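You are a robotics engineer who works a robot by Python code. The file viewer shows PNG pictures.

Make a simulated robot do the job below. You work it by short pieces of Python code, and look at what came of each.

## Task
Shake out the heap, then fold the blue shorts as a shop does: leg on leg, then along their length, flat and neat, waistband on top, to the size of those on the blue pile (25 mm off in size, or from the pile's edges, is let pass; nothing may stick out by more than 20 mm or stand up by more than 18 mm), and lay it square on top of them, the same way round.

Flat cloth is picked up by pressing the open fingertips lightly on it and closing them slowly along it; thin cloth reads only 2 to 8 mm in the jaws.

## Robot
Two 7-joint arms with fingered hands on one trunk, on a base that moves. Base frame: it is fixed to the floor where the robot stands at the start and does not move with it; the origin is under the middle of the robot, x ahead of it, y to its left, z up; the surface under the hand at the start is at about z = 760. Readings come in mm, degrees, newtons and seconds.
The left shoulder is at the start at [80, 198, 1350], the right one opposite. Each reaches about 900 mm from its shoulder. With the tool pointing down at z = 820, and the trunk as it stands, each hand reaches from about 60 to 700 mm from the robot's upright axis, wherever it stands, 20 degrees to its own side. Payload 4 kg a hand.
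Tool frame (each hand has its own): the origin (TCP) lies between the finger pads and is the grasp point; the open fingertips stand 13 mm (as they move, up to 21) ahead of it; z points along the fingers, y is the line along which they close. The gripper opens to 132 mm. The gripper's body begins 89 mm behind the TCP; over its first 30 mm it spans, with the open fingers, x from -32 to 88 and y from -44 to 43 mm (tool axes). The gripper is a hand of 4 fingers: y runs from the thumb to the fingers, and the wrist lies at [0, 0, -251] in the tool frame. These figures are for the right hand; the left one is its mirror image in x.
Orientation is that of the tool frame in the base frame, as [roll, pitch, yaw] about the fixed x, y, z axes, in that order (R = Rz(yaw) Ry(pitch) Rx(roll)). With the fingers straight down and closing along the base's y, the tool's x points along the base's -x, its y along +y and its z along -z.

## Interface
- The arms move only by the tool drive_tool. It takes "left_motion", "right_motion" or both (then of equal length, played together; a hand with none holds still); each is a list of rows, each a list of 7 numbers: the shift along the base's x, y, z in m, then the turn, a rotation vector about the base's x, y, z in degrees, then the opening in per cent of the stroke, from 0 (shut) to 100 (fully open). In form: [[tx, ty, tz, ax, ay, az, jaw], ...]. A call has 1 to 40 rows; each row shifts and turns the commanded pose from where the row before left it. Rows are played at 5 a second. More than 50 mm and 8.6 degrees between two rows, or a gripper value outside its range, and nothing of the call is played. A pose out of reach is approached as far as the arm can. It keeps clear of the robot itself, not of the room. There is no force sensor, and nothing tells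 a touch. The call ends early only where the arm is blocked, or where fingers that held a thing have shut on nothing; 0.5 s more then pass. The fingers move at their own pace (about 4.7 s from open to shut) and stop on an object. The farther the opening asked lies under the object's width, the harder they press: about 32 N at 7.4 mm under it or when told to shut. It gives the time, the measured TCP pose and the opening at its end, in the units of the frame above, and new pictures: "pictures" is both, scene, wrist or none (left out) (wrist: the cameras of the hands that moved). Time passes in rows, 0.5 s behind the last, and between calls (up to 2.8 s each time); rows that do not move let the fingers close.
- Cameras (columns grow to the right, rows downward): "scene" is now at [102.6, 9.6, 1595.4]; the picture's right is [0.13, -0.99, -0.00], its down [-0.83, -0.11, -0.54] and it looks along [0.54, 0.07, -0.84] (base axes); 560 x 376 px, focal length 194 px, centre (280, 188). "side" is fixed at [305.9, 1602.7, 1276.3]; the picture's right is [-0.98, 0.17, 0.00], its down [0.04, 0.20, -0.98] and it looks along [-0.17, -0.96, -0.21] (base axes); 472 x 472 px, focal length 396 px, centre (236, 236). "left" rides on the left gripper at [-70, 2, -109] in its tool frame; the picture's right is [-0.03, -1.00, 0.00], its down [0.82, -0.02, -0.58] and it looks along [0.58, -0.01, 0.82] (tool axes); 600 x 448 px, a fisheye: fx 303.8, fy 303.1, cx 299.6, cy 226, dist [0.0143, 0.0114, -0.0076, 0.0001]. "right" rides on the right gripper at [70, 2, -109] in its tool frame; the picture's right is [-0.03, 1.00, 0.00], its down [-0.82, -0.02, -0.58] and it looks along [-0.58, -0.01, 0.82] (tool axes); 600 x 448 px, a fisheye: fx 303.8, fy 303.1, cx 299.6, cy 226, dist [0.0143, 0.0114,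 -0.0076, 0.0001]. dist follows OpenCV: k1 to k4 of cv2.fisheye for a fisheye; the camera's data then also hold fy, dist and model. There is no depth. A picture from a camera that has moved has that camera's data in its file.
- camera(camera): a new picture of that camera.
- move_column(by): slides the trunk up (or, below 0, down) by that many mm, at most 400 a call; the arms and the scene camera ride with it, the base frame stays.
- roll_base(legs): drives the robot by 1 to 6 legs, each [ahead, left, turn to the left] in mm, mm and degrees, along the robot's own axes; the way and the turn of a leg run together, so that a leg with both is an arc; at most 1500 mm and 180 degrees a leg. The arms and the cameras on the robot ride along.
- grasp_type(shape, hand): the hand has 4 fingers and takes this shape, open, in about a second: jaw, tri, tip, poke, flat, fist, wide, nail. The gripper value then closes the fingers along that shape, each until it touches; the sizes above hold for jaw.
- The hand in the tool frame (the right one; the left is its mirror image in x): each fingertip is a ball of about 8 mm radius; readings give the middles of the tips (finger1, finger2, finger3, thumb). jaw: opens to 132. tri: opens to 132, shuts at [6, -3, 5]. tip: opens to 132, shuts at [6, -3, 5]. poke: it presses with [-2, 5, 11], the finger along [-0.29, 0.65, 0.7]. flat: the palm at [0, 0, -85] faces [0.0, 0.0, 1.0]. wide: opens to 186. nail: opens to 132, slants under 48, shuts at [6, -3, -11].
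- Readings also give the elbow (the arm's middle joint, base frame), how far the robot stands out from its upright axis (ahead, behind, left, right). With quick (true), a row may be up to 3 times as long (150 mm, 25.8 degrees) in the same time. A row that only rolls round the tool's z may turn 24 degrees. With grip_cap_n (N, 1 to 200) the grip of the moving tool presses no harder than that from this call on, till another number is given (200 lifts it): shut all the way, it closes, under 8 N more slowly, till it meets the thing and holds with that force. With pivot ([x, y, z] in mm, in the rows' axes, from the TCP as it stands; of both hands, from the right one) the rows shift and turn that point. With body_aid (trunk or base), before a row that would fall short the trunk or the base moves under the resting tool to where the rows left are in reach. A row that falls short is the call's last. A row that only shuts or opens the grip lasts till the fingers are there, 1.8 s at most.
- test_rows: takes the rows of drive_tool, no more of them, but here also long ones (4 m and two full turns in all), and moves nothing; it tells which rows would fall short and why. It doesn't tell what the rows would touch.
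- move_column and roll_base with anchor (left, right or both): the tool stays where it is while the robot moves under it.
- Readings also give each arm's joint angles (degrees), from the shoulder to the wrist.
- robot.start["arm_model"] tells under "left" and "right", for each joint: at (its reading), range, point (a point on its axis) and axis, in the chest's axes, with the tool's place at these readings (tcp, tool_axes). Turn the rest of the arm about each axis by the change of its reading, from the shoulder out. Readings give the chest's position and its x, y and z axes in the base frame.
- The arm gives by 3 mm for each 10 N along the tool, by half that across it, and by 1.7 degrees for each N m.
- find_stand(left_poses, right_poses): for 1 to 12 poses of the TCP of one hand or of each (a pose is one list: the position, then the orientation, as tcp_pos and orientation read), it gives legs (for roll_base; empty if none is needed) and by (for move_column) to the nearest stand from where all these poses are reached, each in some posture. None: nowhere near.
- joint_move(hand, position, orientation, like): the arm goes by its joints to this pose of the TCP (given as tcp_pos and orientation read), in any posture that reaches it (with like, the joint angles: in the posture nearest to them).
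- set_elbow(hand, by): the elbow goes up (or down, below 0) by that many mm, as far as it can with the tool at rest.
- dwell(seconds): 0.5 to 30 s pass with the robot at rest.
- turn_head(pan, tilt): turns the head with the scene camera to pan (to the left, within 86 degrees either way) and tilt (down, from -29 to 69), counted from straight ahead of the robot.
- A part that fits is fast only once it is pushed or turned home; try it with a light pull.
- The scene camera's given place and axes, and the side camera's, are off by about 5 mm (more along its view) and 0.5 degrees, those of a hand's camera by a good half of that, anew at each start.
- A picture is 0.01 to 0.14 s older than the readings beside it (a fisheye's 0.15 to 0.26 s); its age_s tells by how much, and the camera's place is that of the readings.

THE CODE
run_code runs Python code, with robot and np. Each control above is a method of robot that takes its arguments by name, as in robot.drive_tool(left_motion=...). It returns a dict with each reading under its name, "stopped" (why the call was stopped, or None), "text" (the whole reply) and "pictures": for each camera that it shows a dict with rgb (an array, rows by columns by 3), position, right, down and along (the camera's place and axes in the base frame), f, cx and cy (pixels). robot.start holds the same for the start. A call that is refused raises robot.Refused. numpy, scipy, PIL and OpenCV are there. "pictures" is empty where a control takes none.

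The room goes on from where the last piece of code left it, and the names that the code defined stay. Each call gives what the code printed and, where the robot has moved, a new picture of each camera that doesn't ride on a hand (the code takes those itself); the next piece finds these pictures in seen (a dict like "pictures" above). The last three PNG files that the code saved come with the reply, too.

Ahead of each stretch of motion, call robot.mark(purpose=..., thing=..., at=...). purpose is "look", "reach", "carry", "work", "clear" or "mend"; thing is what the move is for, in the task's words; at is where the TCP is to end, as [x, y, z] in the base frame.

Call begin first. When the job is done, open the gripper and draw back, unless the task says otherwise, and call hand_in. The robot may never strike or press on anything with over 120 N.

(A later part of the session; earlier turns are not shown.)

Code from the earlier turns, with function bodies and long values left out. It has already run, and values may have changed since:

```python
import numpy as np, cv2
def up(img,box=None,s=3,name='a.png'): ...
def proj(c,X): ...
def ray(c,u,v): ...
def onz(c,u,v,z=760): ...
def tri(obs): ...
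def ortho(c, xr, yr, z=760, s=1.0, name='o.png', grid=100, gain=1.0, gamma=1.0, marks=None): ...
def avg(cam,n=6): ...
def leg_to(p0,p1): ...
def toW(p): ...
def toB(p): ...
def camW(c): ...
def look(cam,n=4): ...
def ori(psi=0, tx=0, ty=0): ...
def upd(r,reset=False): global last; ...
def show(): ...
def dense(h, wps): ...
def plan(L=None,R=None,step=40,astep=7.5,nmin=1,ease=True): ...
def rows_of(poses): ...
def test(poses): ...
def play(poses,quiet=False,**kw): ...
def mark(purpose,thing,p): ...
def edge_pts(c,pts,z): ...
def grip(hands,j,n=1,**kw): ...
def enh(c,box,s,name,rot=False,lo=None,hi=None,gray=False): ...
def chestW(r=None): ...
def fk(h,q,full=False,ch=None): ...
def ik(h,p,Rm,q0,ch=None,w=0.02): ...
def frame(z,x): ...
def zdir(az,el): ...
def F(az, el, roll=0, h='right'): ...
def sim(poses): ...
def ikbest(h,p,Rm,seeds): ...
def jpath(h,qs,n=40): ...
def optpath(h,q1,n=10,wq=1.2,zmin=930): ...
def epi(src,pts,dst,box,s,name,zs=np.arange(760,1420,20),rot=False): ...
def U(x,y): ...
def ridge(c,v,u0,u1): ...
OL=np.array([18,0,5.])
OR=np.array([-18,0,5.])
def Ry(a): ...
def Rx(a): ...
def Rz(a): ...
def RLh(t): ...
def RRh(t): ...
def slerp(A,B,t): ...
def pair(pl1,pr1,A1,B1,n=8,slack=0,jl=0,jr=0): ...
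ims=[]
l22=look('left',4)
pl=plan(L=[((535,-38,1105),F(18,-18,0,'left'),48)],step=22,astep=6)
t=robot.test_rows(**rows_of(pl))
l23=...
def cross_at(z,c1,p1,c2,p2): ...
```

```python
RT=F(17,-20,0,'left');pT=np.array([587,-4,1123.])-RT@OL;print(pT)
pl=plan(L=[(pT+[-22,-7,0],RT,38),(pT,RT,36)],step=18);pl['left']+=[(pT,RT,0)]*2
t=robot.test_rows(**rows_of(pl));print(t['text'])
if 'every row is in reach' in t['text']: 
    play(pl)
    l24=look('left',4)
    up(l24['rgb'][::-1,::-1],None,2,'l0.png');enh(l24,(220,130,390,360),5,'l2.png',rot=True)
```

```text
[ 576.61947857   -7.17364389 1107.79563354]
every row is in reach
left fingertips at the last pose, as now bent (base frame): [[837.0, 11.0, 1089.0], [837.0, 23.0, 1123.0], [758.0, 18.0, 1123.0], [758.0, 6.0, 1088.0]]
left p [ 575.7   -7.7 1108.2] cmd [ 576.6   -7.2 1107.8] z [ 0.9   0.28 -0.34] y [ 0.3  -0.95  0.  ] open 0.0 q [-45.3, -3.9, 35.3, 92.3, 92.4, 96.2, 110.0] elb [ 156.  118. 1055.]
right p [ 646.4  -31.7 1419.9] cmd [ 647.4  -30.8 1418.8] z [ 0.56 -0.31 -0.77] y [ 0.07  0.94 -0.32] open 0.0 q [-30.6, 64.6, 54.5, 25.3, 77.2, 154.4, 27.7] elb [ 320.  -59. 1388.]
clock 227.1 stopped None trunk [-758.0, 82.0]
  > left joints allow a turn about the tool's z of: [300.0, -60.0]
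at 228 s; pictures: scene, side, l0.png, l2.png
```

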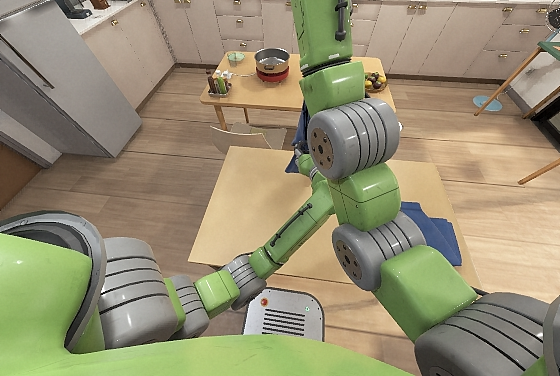

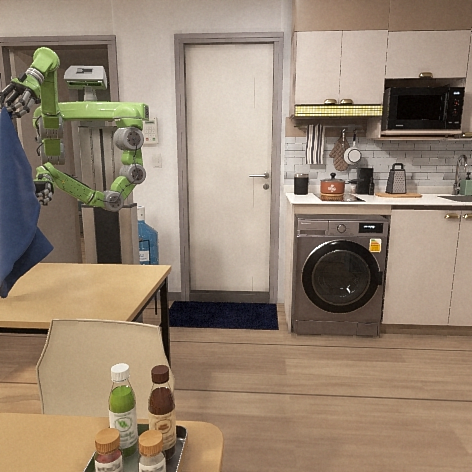

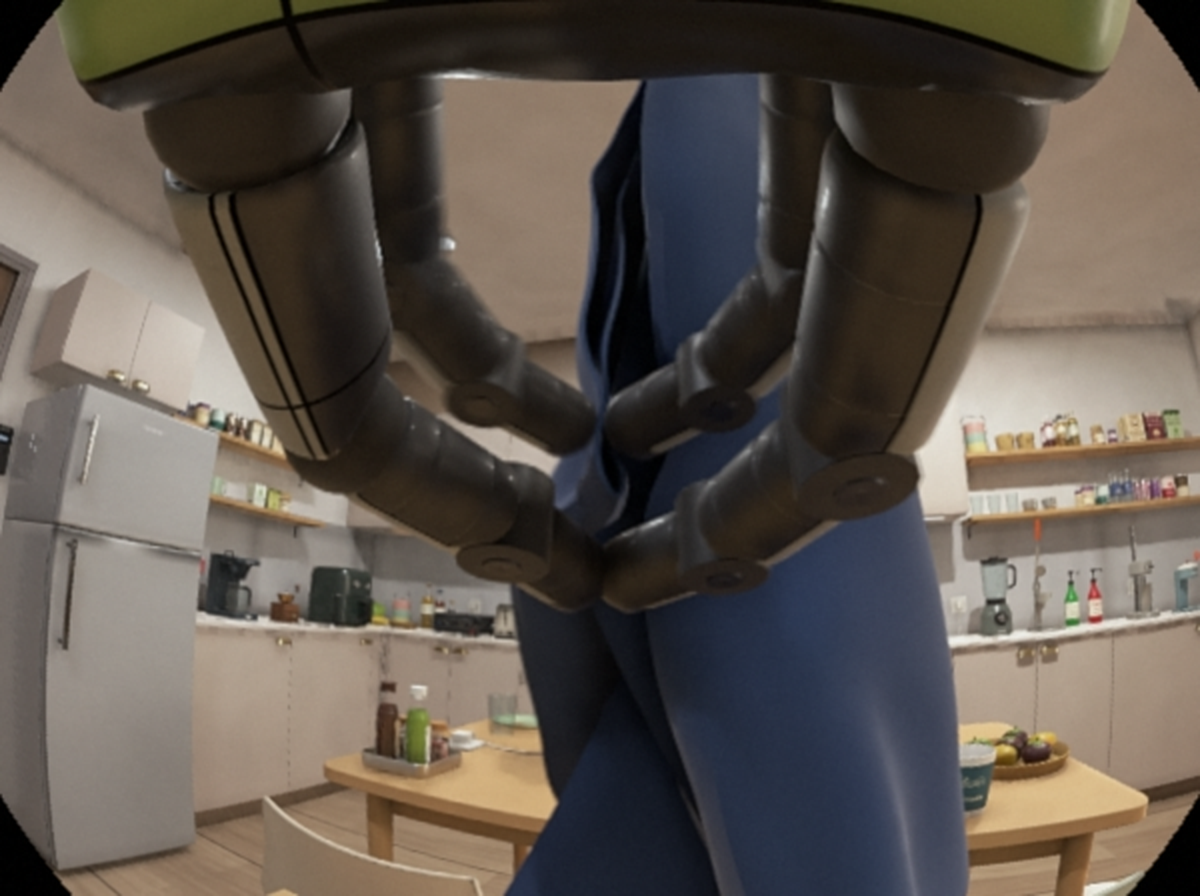

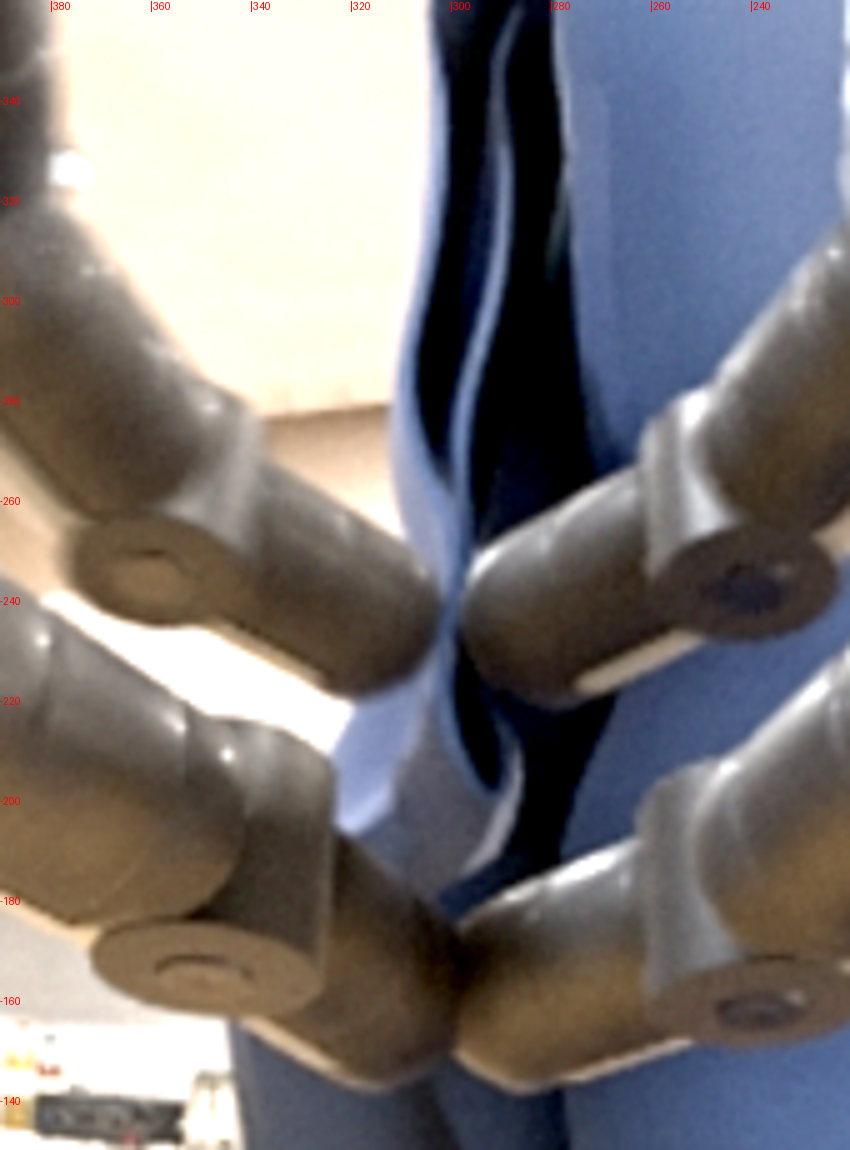

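```python
def RLh(t): return Ry(-t)@ori(90)
Lw,Rw=pair((620,222,1290),(620,-98,1290),RLh(45),RRh(45),slack=12)
pl=plan(L=Lw,R=Rw,step=22,astep=6);sim(pl)
t=robot.test_rows(**rows_of(pl));print(t['text'])
if 'every row is in reach' in t['text']: 
    mark('work','shake out the heap',Rw[-1][0])
    play(pl)
    for i in range(14): robot.camera(camera='side')
    r18=look('right',2);l18=look('left',2);d18=look('side',2);s18=look('scene',2)
    up(np.hstack([l18['rgb'][::-1,::-1],r18['rgb'][::-1,::-1]]),None,1.3,'r.png');enh(d18,(0,110,160,310),5,'d.png');enh(s18,(180,30,400,230),5,'s.png')
```

```text
left 3 [-35. -14.  42. 102. 110.  90.  82.] 0.0 elbow [ 138.  156. 1051.]
left 7 [-18. -20.  52. 106. 131.  94.  41.] 0.0 elbow [ 143.  175. 1066.]
left 11 [ -2. -16.  68.  96. 141. 111.   0.] 0.0 elbow [ 191.  190. 1109.]
left 15 [  6.  -5.  82.  74. 139. 128. -34.] 0.0 elbow [ 240.  210. 1177.]
left 18 [  8.   4.  89.  58. 135. 135. -54.] 0.0 elbow [ 260.  217. 1222.]
right 3 [-28.  54.  64.  30.  84. 150.  13.] 0.0 elbow [ 317.  -77. 1358.]
right 7 [-23.  39.  75.  37.  93. 145.  -4.] 0.0 elbow [ 306. -107. 1318.]
right 11 [-18.  23.  83.  47. 104. 141. -20.] 0.0 elbow [ 289. -135. 1273.]
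right 15 [-15.  12.  85.  55. 115. 137. -34.] 0.0 elbow [ 270. -152. 1237.]
right 18 [-14.   7.  86.  57. 121. 134. -43.] 0.0 elbow [ 261. -158. 1224.]
every row is in reach
left fingertips at the last pose, as now bent (base frame): [[549.0, 112.0, 1285.0], [584.0, 101.0, 1284.0], [586.0, 110.0, 1295.0], [549.0, 116.0, 1292.0]]
right fingertips at the last pose, as now bent (base frame): [[930.0, 19.0, 1286.0], [895.0, 28.0, 1287.0], [898.0, 38.0, 1298.0], [931.0, 23.0, 1293.0]]
left p [ 616.   239.2 1293.7] cmd [ 616.5  240.  1293.5] z [ 0.71 -0.01 -0.71] y [-0.71 -0.   -0.71] open 0.0 q [7.9, 5.0, 86.9, 60.2, 134.4, 136.7, -55.0] elb [ 261.  218. 1221.]
right p [ 615.4 -117.1 1295.2] cmd [ 616.5 -116.  1293.5] z [ 0.71  0.   -0.71] y [-0.71  0.   -0.71] open 0.0 q [-13.5, 7.6, 84.3, 59.9, 119.2, 136.4, -44.8] elb [ 262. -158. 1222.]
clock 234.6 stopped None trunk [-758.0, 82.0]
  > left joints allow a turn about the tool's z of: [120.0, -240.0]
  > right joints allow a turn about the tool's z of: [240.0, -130.0]
at 237 s; pictures: scene, side, r.png, d.png, s.png
```

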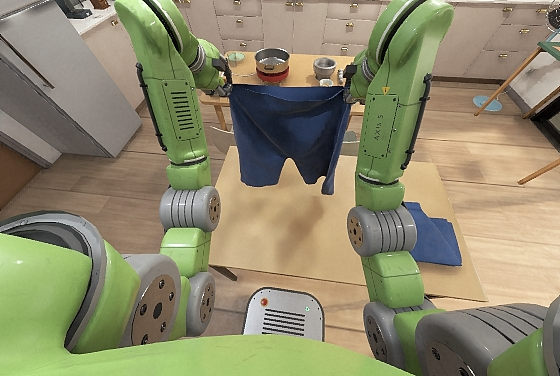

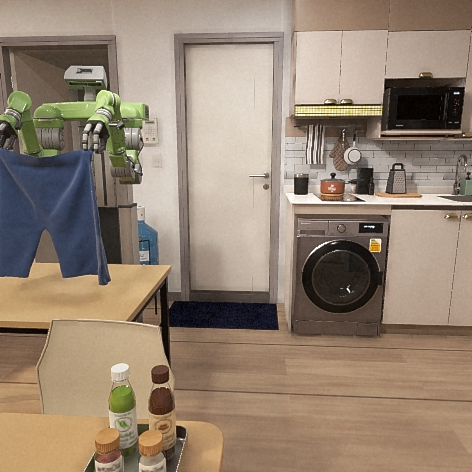

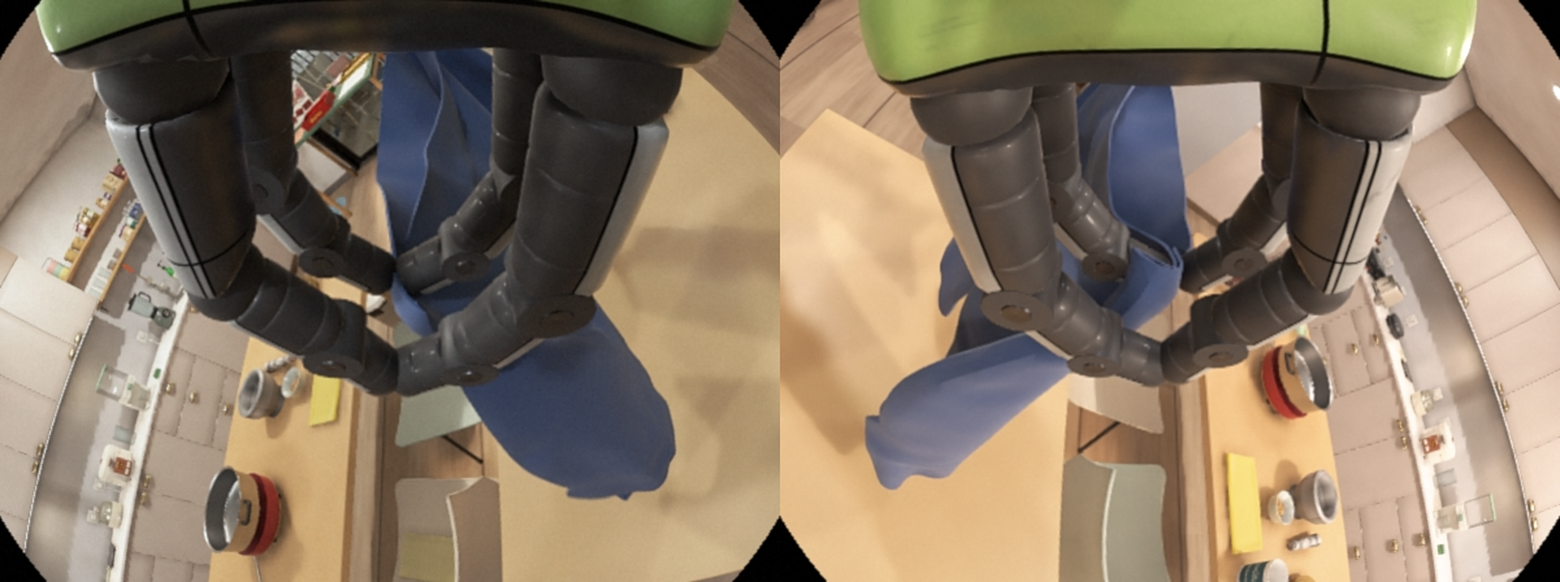

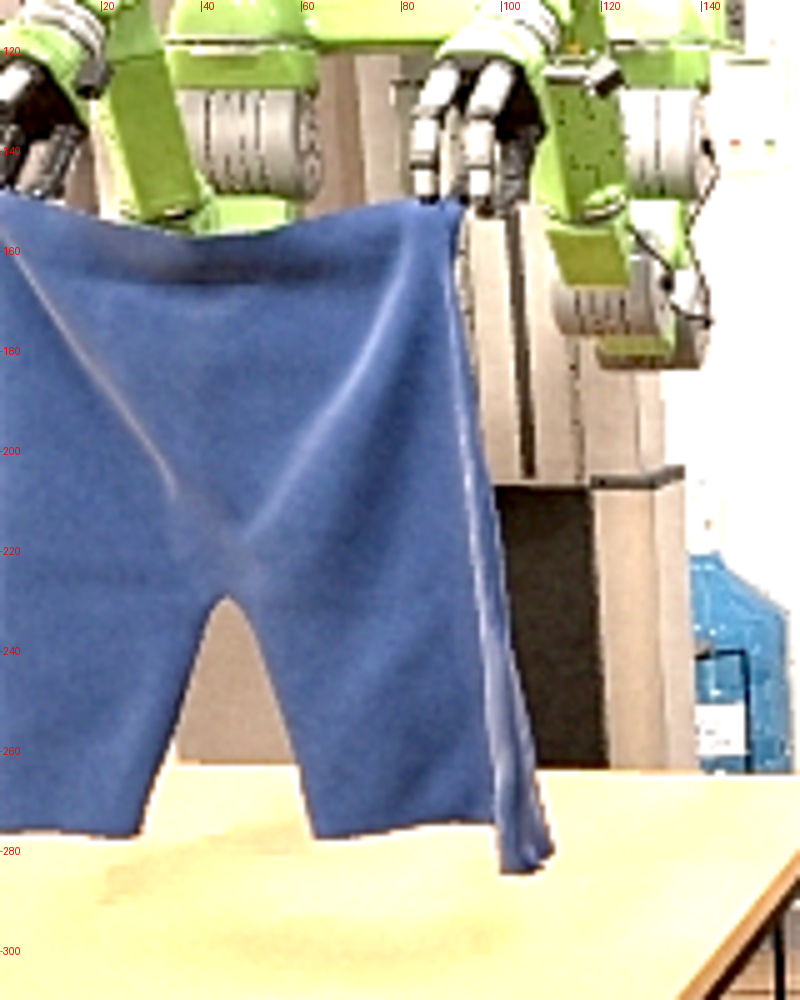

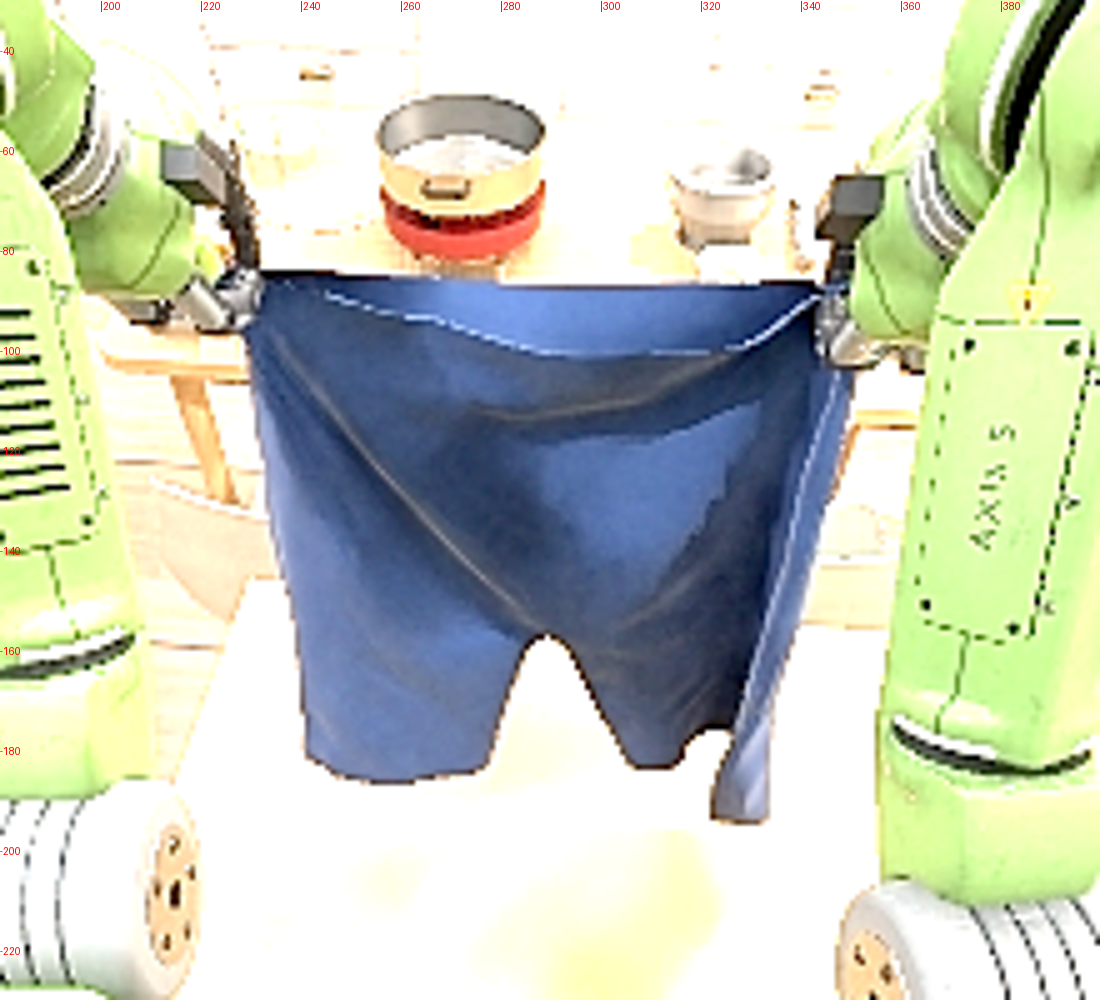

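```python
def both(c,sep,t,spinL=0,spinR=0,dz=0,yaw=0,jl=0,jr=0):
    c=np.array(c,float);v=Rz(yaw)@np.array([0,np.sqrt(sep**2-dz**2),dz])
    A=Rz(yaw+spinL)@RLh(t);B=Rz(yaw+spinR)@RRh(t)
    return (c+v/2-A@OL,A,jl),(c-v/2-B@OR,B,jr)
def seq2(lst): return {'left':[a for a,b in lst],'right':[b for a,b in lst]}
S=[both((620,62,1290),326,45,0,6),both((620,62,1290),332,45,0,12)]
for k in range(2):
    S+=[both((640,62,1360),332,45,0,18),both((640,62,1360),332,45,0,18),both((610,62,1260),332,45,0,18),both((610,62,1260),332,45,0,18)]
S+=[both((620,62,1280),332,45,0,18)]*2
pl=seq2(S)
play(pl,quick=True)
for i in range(20): robot.camera(camera='side')
r18=look('right',2);l18=look('left',2);d18=look('side',2);s18=look('scene',2)
up(np.hstack([l18['rgb'][::-1,::-1],r18['rgb'][::-1,::-1]]),None,1.3,'r.png');enh(d18,(0,110,160,310),5,'d.png');enh(s18,(180,30,400,230),5,'s.png')
```

```text
left p [ 615.   244.9 1283.7] cmd [ 616.5  246.  1283.5] z [ 0.71 -0.01 -0.71] y [-0.71 -0.   -0.71] open 0.0 q [8.8, 3.5, 85.5, 62.4, 135.8, 135.7, -54.8] elb [ 258.  221. 1212.]
right p [ 621.8 -123.1 1285. ] cmd [ 622.2 -122.2 1283.5] z [ 0.67  0.22 -0.71] y [-0.67 -0.22 -0.71] open 0.0 q [-3.8, 8.2, 81.0, 61.9, 140.1, 135.4, -58.0] elb [ 270. -189. 1214.]
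clock 242.9 stopped None trunk [-758.0, 82.0]
  > left joints allow a turn about the tool's z of: [120.0, -240.0]
  > right joints allow a turn about the tool's z of: [250.0, -120.0]
at 246 s; pictures: scene, side, r.png, d.png, s.png
```

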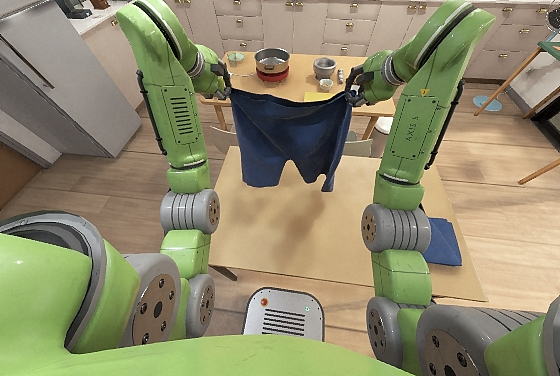

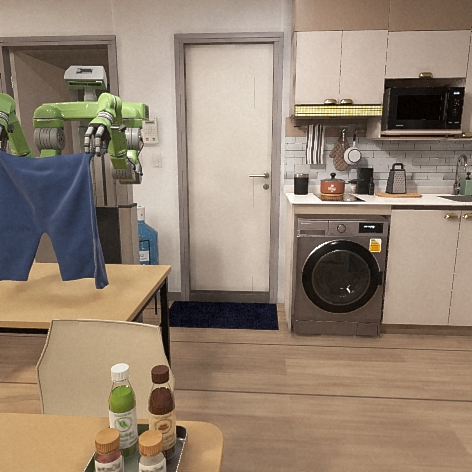

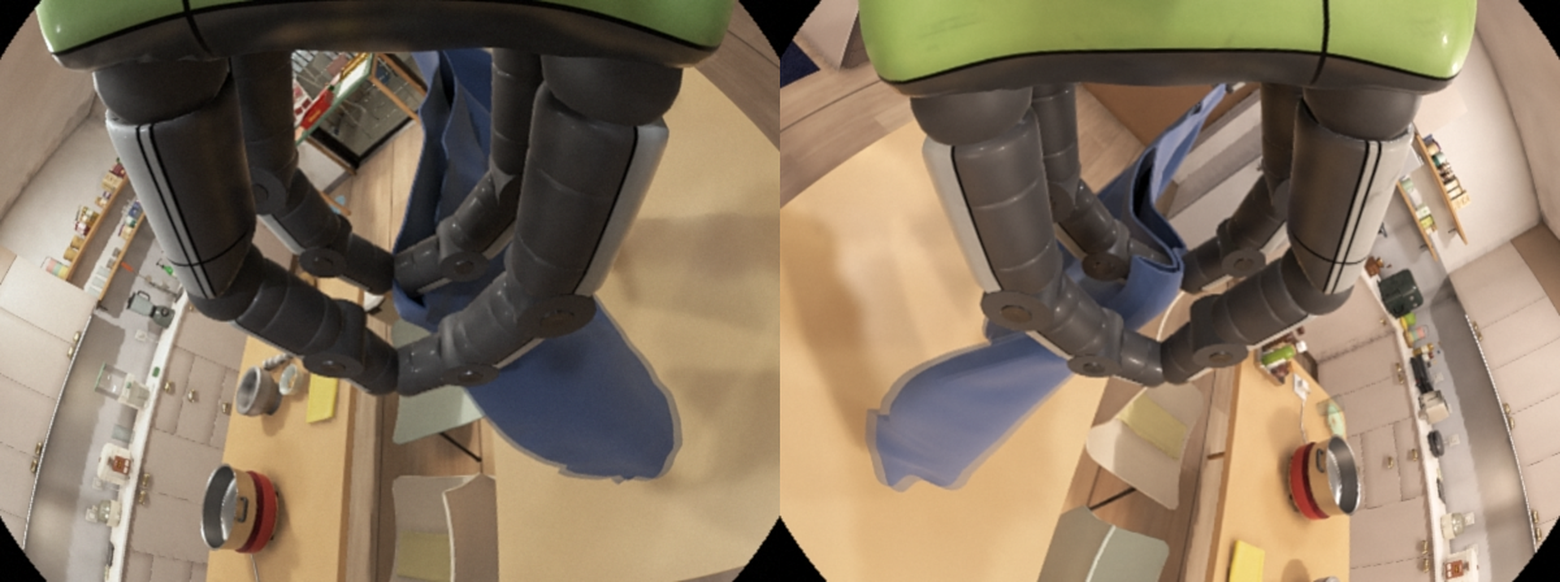

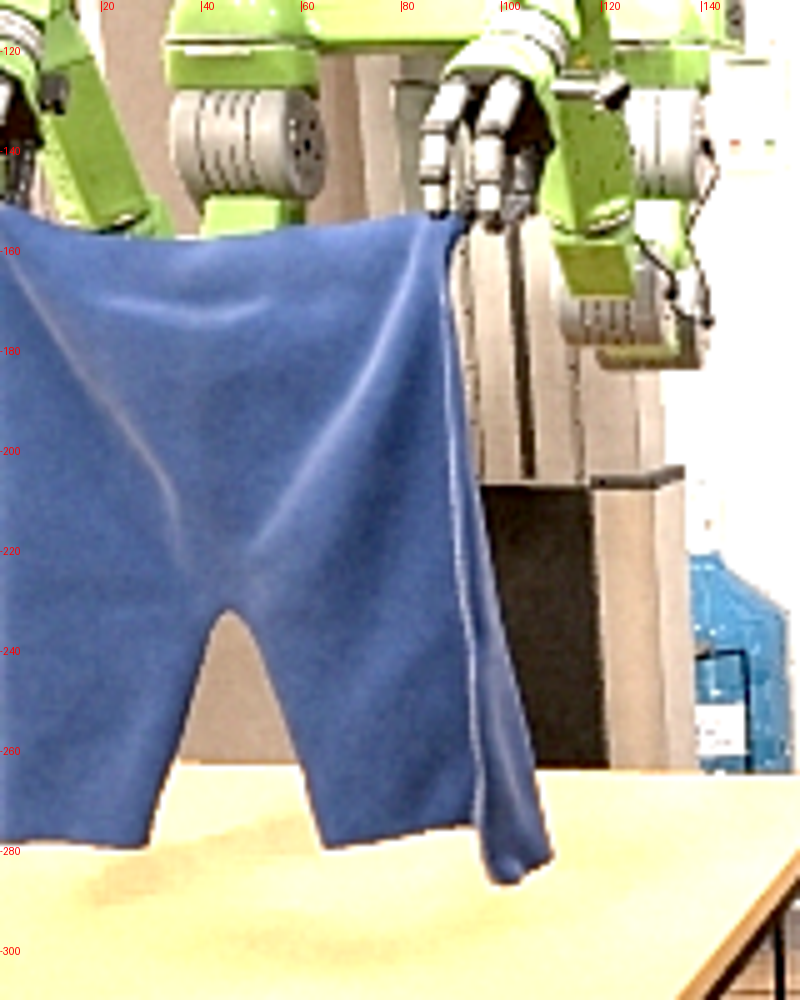

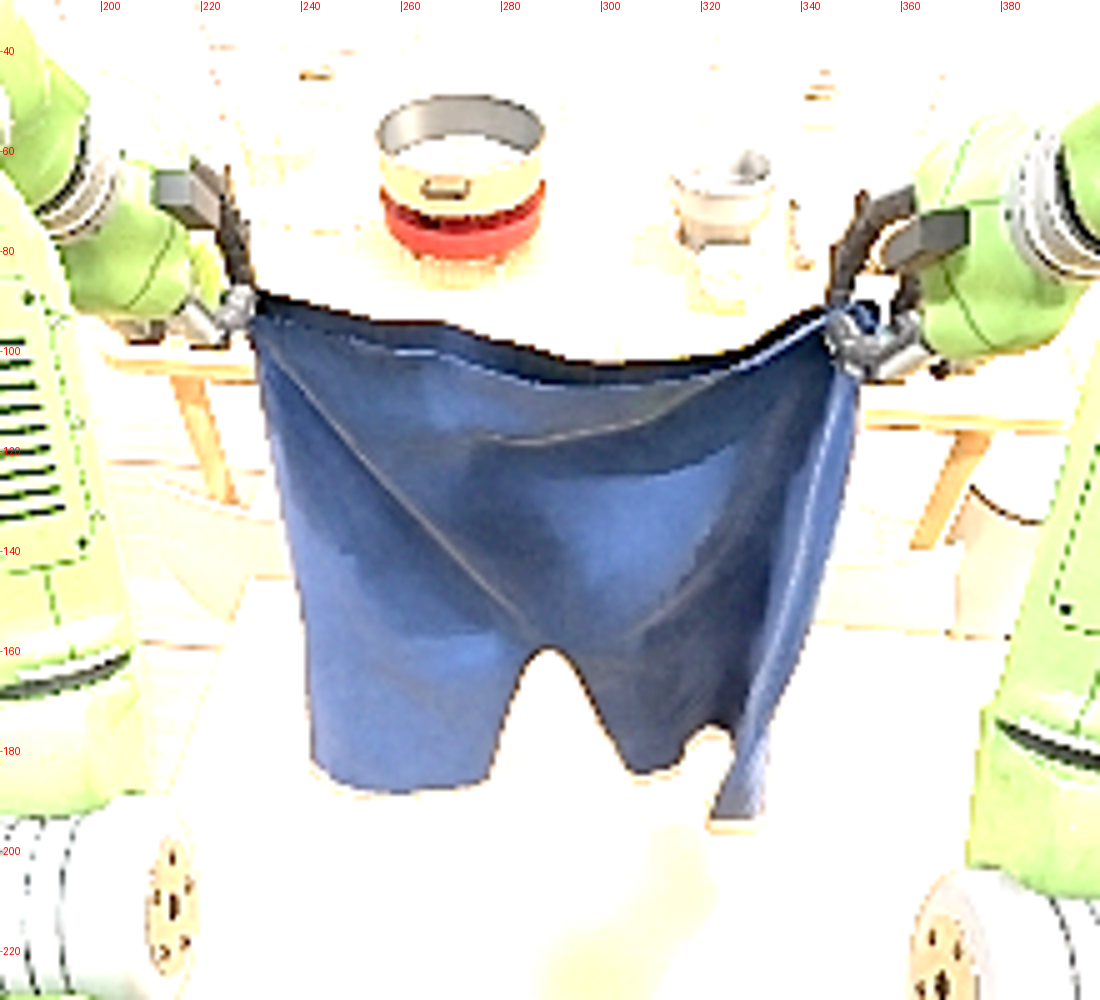

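```python
a,b=both((785,5,1305),344,50,0,5,dz=95)
pl=plan(L=[a],R=[b],step=25);sim(pl)
t=robot.test_rows(**rows_of(pl));print(t['text'])
if 'every row is in reach' in t['text']: 
    mark('carry','the shorts, to lie flat on the table',(300,-190,778))
    play(pl)
    for i in range(14): robot.camera(camera='side')
    r18=look('right',2);l18=look('left',2);d18=look('side',2);s18=look('scene',2)
    up(np.hstack([l18['rgb'][::-1,::-1],r18['rgb'][::-1,::-1]]),None,1.3,'r.png');enh(d18,(0,110,160,310),5,'d.png');enh(s18,(200,30,400,200),5.5,'s.png')
```

```text
left 3 [  4.  23.  73.  52. 138. 126. -46.] 0.0 elbow [ 313.  209. 1246.]
left 7 [  0.  46.  56.  40. 143. 112. -36.] 0.0 elbow [ 361.  193. 1297.]
left 8 [ -0.  49.  53.  39. 144. 110. -35.] 0.0 elbow [ 367.  191. 1305.]
right 3 [ -2.  20.  68.  57. 146. 121. -48.] 0.0 elbow [ 306. -192. 1217.]
right 7 [ -1.  34.  53.  49. 151. 104. -36.] 0.0 elbow [ 343. -197. 1232.]
right 8 [ -1.  36.  51.  48. 152. 102. -35.] 0.0 elbow [ 348. -197. 1235.]
every row is in reach
left fingertips at the last pose, as now bent (base frame): [[639.0, 261.0, 1347.0], [674.0, 251.0, 1348.0], [675.0, 257.0, 1356.0], [639.0, 264.0, 1354.0]]
right fingertips at the last pose, as now bent (base frame): [[1031.0, 168.0, 1253.0], [995.0, 173.0, 1254.0], [997.0, 183.0, 1266.0], [1031.0, 172.0, 1260.0]]
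left p [ 780.5  186.3 1355.9] cmd [ 781.2  188.3 1355.7] z [ 0.76 -0.   -0.65] y [-0.65 -0.   -0.76] open 0.0 q [-0.4, 48.4, 53.3, 39.6, 143.4, 111.3, -35.6] elb [ 364.  190. 1305.]
right p [ 782.1 -179.9 1262.2] cmd [ 782.8 -178.6 1260.7] z [ 0.77  0.07 -0.64] y [-0.64 -0.05 -0.77] open 0.0 q [-0.8, 35.2, 50.6, 49.6, 151.7, 102.8, -35.2] elb [ 344. -199. 1233.]
clock 251.4 stopped None trunk [-758.0, 82.0]
  > left joints allow a turn about the tool's z of: [140.0, -210.0]
  > right joints allow a turn about the tool's z of: [210.0, -140.0]
at 254 s; pictures: scene, side, r.png, d.png, s.png
```

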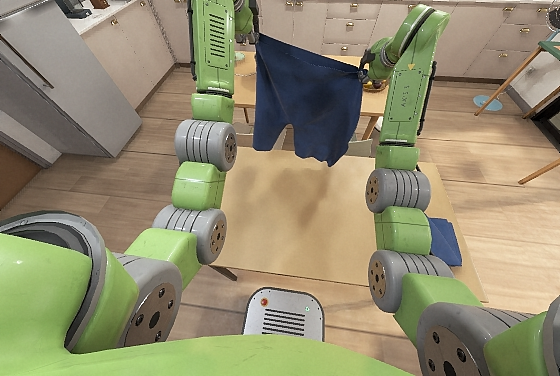

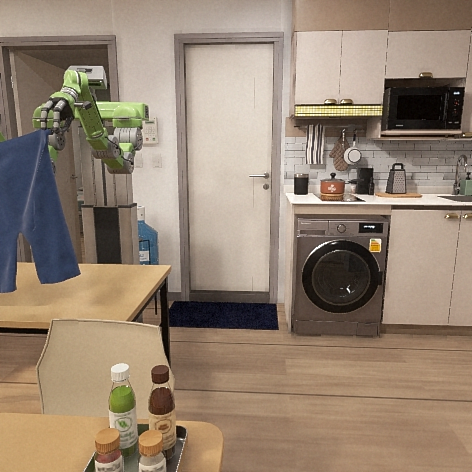

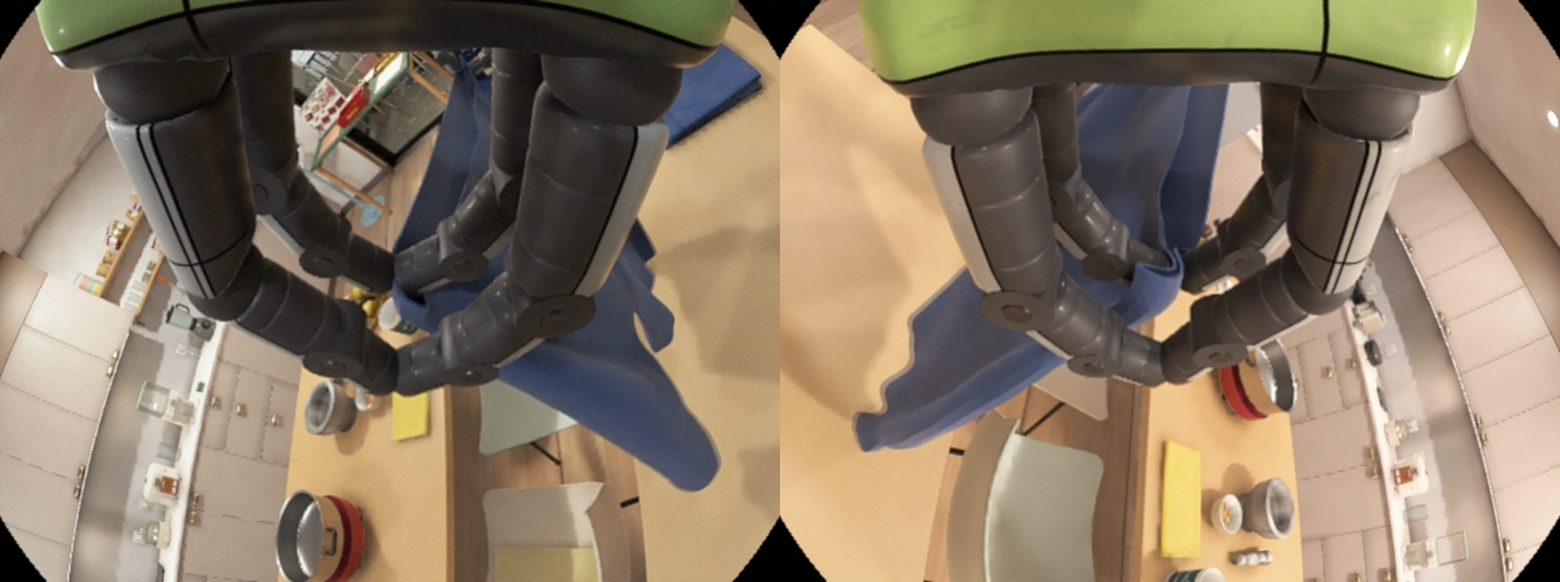

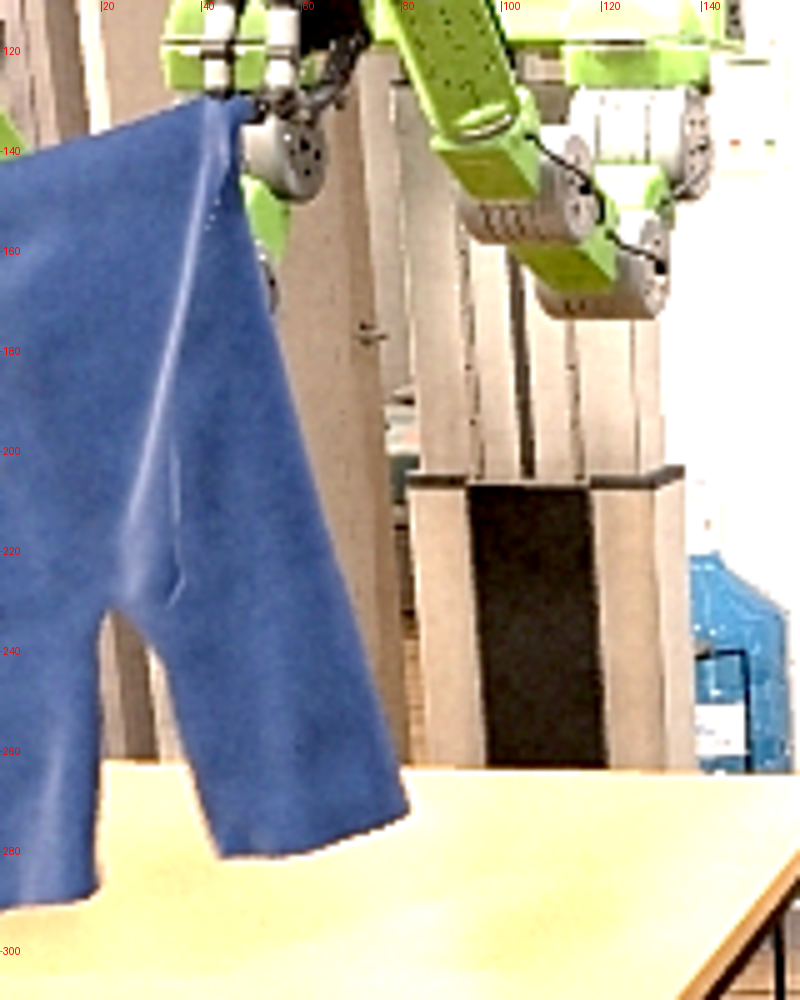

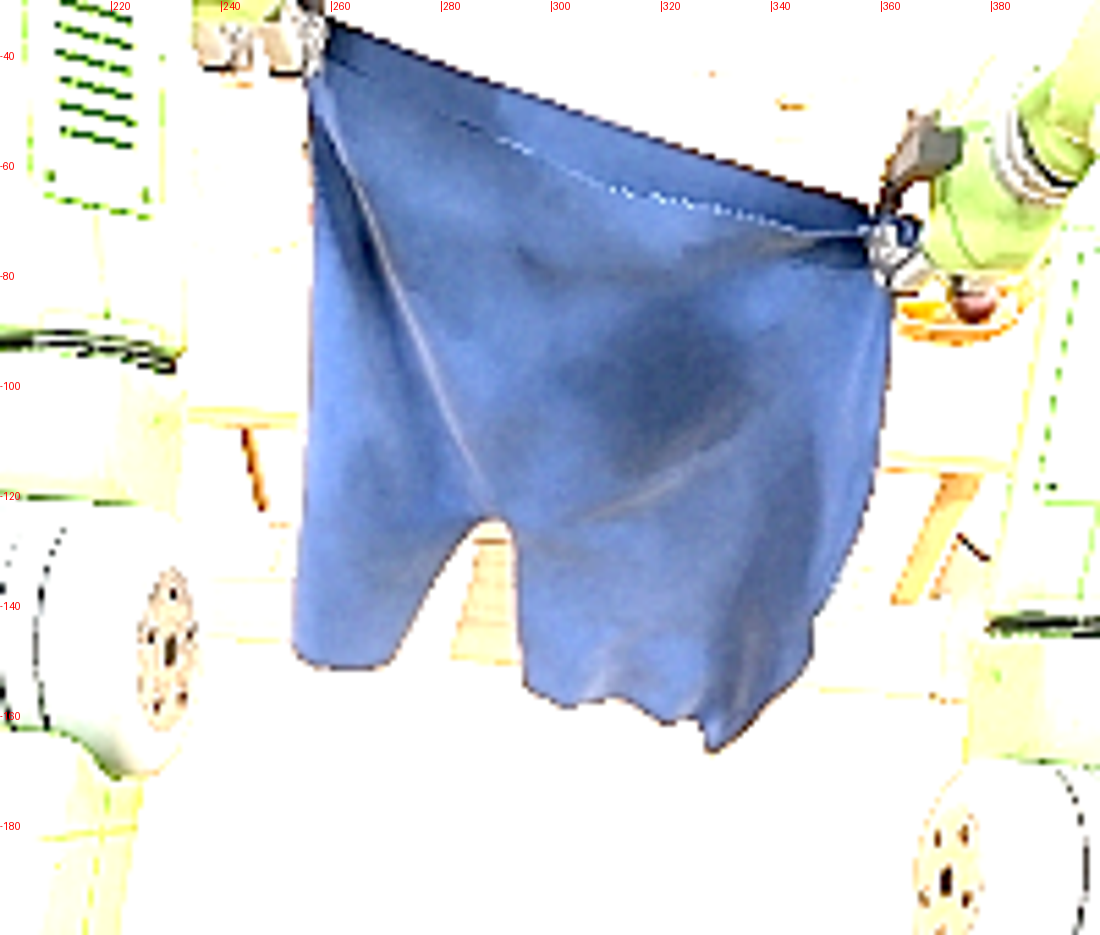

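```python
W_=[both((770,5,1262),345,48,0,3,dz=80),both((720,20,1200),345,46,0,0,dz=35),both((655,25,1135),345,44,0,0,dz=-10)]
pl=plan(L=[a for a,b in W_],R=[b for a,b in W_],step=25)
t=robot.test_rows(**rows_of(pl));print(t['text'])
if 'every row is in reach' in t['text']: 
    play(pl)
    for i in range(4): robot.camera(camera='side')
    r18=look('right',2);l18=look('left',2);d18=look('side',2);s18=look('scene',2)
    up(np.hstack([l18['rgb'][::-1,::-1],r18['rgb'][::-1,::-1]]),None,1.3,'r.png');enh(d18,(0,170,160,320),6,'d.png');enh(s18,(200,80,400,220),5.5,'s.png')
```

```text
every row is in reach
left fingertips at the last pose, as now bent (base frame): [[581.0, 140.0, 1125.0], [616.0, 131.0, 1126.0], [618.0, 137.0, 1133.0], [581.0, 145.0, 1132.0]]
right fingertips at the last pose, as now bent (base frame): [[987.0, 41.0, 1136.0], [952.0, 50.0, 1137.0], [954.0, 60.0, 1148.0], [988.0, 46.0, 1143.0]]
left p [ 650.4  213.7 1133.9] cmd [ 651.5  215.4 1133.6] z [ 0.7  -0.   -0.72] y [-0.72 -0.   -0.7 ] open 0.0 q [3.4, -4.5, 63.7, 75.6, 146.7, 110.2, -37.6] elb [ 231.  203. 1126.]
right p [ 650.7 -166.8 1145.1] cmd [ 651.5 -165.4 1143.6] z [ 0.7   0.   -0.71] y [-0.71 -0.   -0.7 ] open 0.0 q [-5.3, -3.1, 64.8, 74.0, 140.7, 110.9, -32.9] elb [ 233. -187. 1132.]
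clock 259.6 stopped None trunk [-758.0, 82.0]
  > left joints allow a turn about the tool's z of: [140.0, -210.0]
  > right joints allow a turn about the tool's z of: [210.0, -140.0]
at 261 s; pictures: scene, side, r.png, d.png, s.png
```

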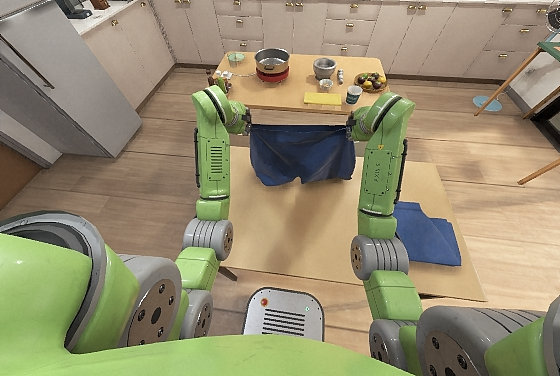

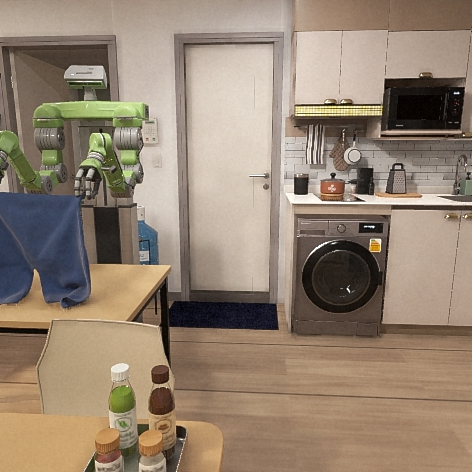

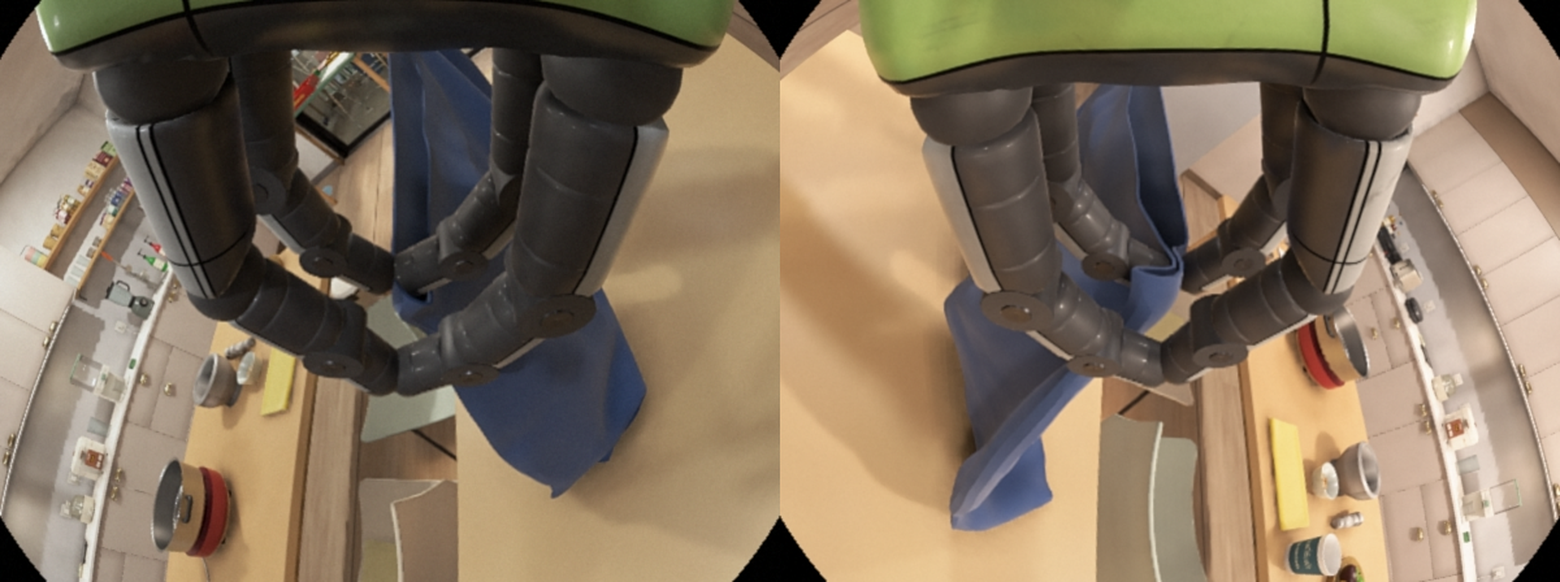

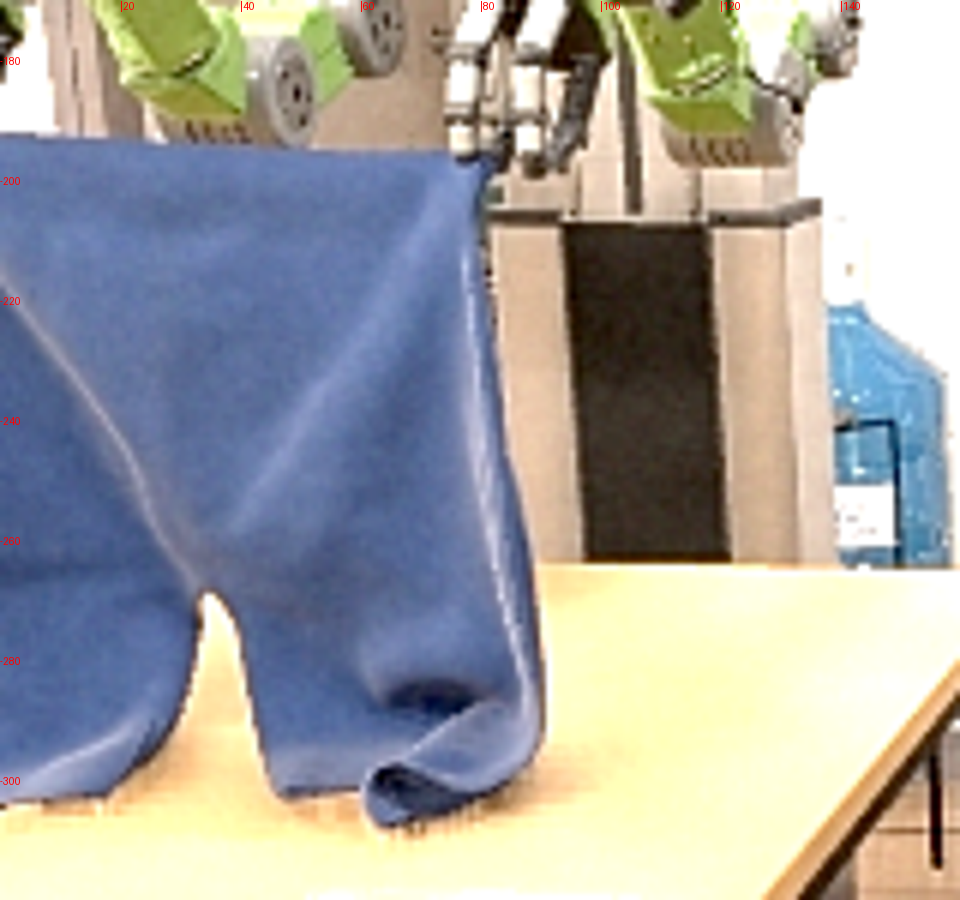

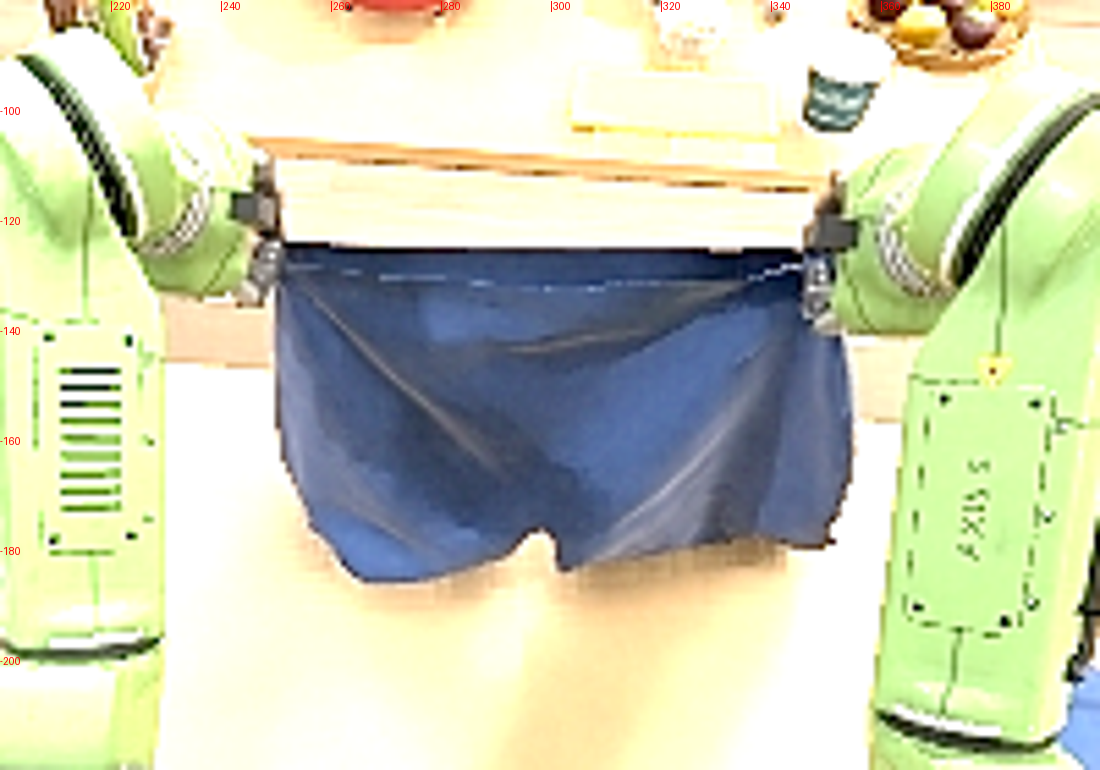

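```python
W_=[both((540,15,1030),345,38,0,0,dz=-5),both((420,5,905),345,30),both((330,0,810),345,24),both((300,0,780),345,22)]
pl=plan(L=[a for a,b in W_],R=[b for a,b in W_],step=28);sim(pl)
t=robot.test_rows(**rows_of(pl));print(t['text'])
if 'every row is in reach' in t['text']: 
    play(pl)
    r18=look('right',2);l18=look('left',2);d18=look('side',2);s18=look('scene',4)
    up(np.hstack([l18['rgb'][::-1,::-1],r18['rgb'][::-1,::-1]]),None,1.3,'r.png');enh(d18,(0,220,160,340),7,'d.png');ortho(s18,(200,920),(-450,450),755,1.3,'s.png',gamma=.7)
```

```text
left 3 [  3. -20.  63.  88. 146. 110. -37.] 0.0 elbow [ 166.  199. 1093.]
left 7 [  2. -35.  58. 100. 148. 105. -34.] 0.0 elbow [  84.  195. 1070.]
left 11 [  1. -46.  50. 108. 151.  96. -29.] 0.0 elbow [   8.  194. 1067.]
left 15 [ -0. -54.  41. 110. 156.  83. -23.] 0.0 elbow [ -56.  197. 1077.]
left 19 [ -2. -57.  33. 108. 159.  72. -18.] 0.0 elbow [ -95.  202. 1089.]
right 3 [ -5. -19.  65.  86. 141. 111. -32.] 0.0 elbow [ 169. -192. 1097.]
right 7 [ -5. -35.  59.  99. 144. 106. -30.] 0.0 elbow [  86. -199. 1072.]
right 11 [ -5. -46.  50. 107. 149.  96. -25.] 0.0 elbow [   9. -205. 1067.]
right 15 [ -4. -53.  41. 109. 154.  84. -20.] 0.0 elbow [ -55. -209. 1076.]
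right 19 [ -5. -57.  33. 107. 158.  73. -15.] 0.0 elbow [ -94. -213. 1088.]
every row is in reach
left fingertips at the last pose, as now bent (base frame): [[521.0, -212.0, 776.0], [556.0, -221.0, 777.0], [558.0, -212.0, 782.0], [522.0, -205.0, 781.0]]
right fingertips at the last pose, as now bent (base frame): [[927.0, -311.0, 777.0], [892.0, -302.0, 779.0], [895.0, -288.0, 784.0], [929.0, -305.0, 782.0]]
left p [296.4 189.2 784.6] cmd [298.1 190.5 784.6] z [ 0.38 -0.   -0.93] y [-0.93 -0.01 -0.38] open 0.0 q [-1.7, -57.2, 32.4, 108.6, 159.2, 72.6, -17.4] elb [ -97.  202. 1086.]
right p [ 297.5 -192.9  787. ] cmd [ 298.1 -190.5  784.6] z [ 0.38  0.   -0.92] y [-0.92  0.   -0.38] open 0.0 q [-3.4, -55.6, 30.5, 109.9, 158.5, 73.5, -17.2] elb [ -99. -209. 1082.]
clock 267.5 stopped None trunk [-758.0, 82.0]
  > left joints allow a turn about the tool's z of: [150.0, -190.0]
  > right joints allow a turn about the tool's z of: [190.0, -150.0]
at 269 s; pictures: scene, side, r.png, d.png, s.png
```

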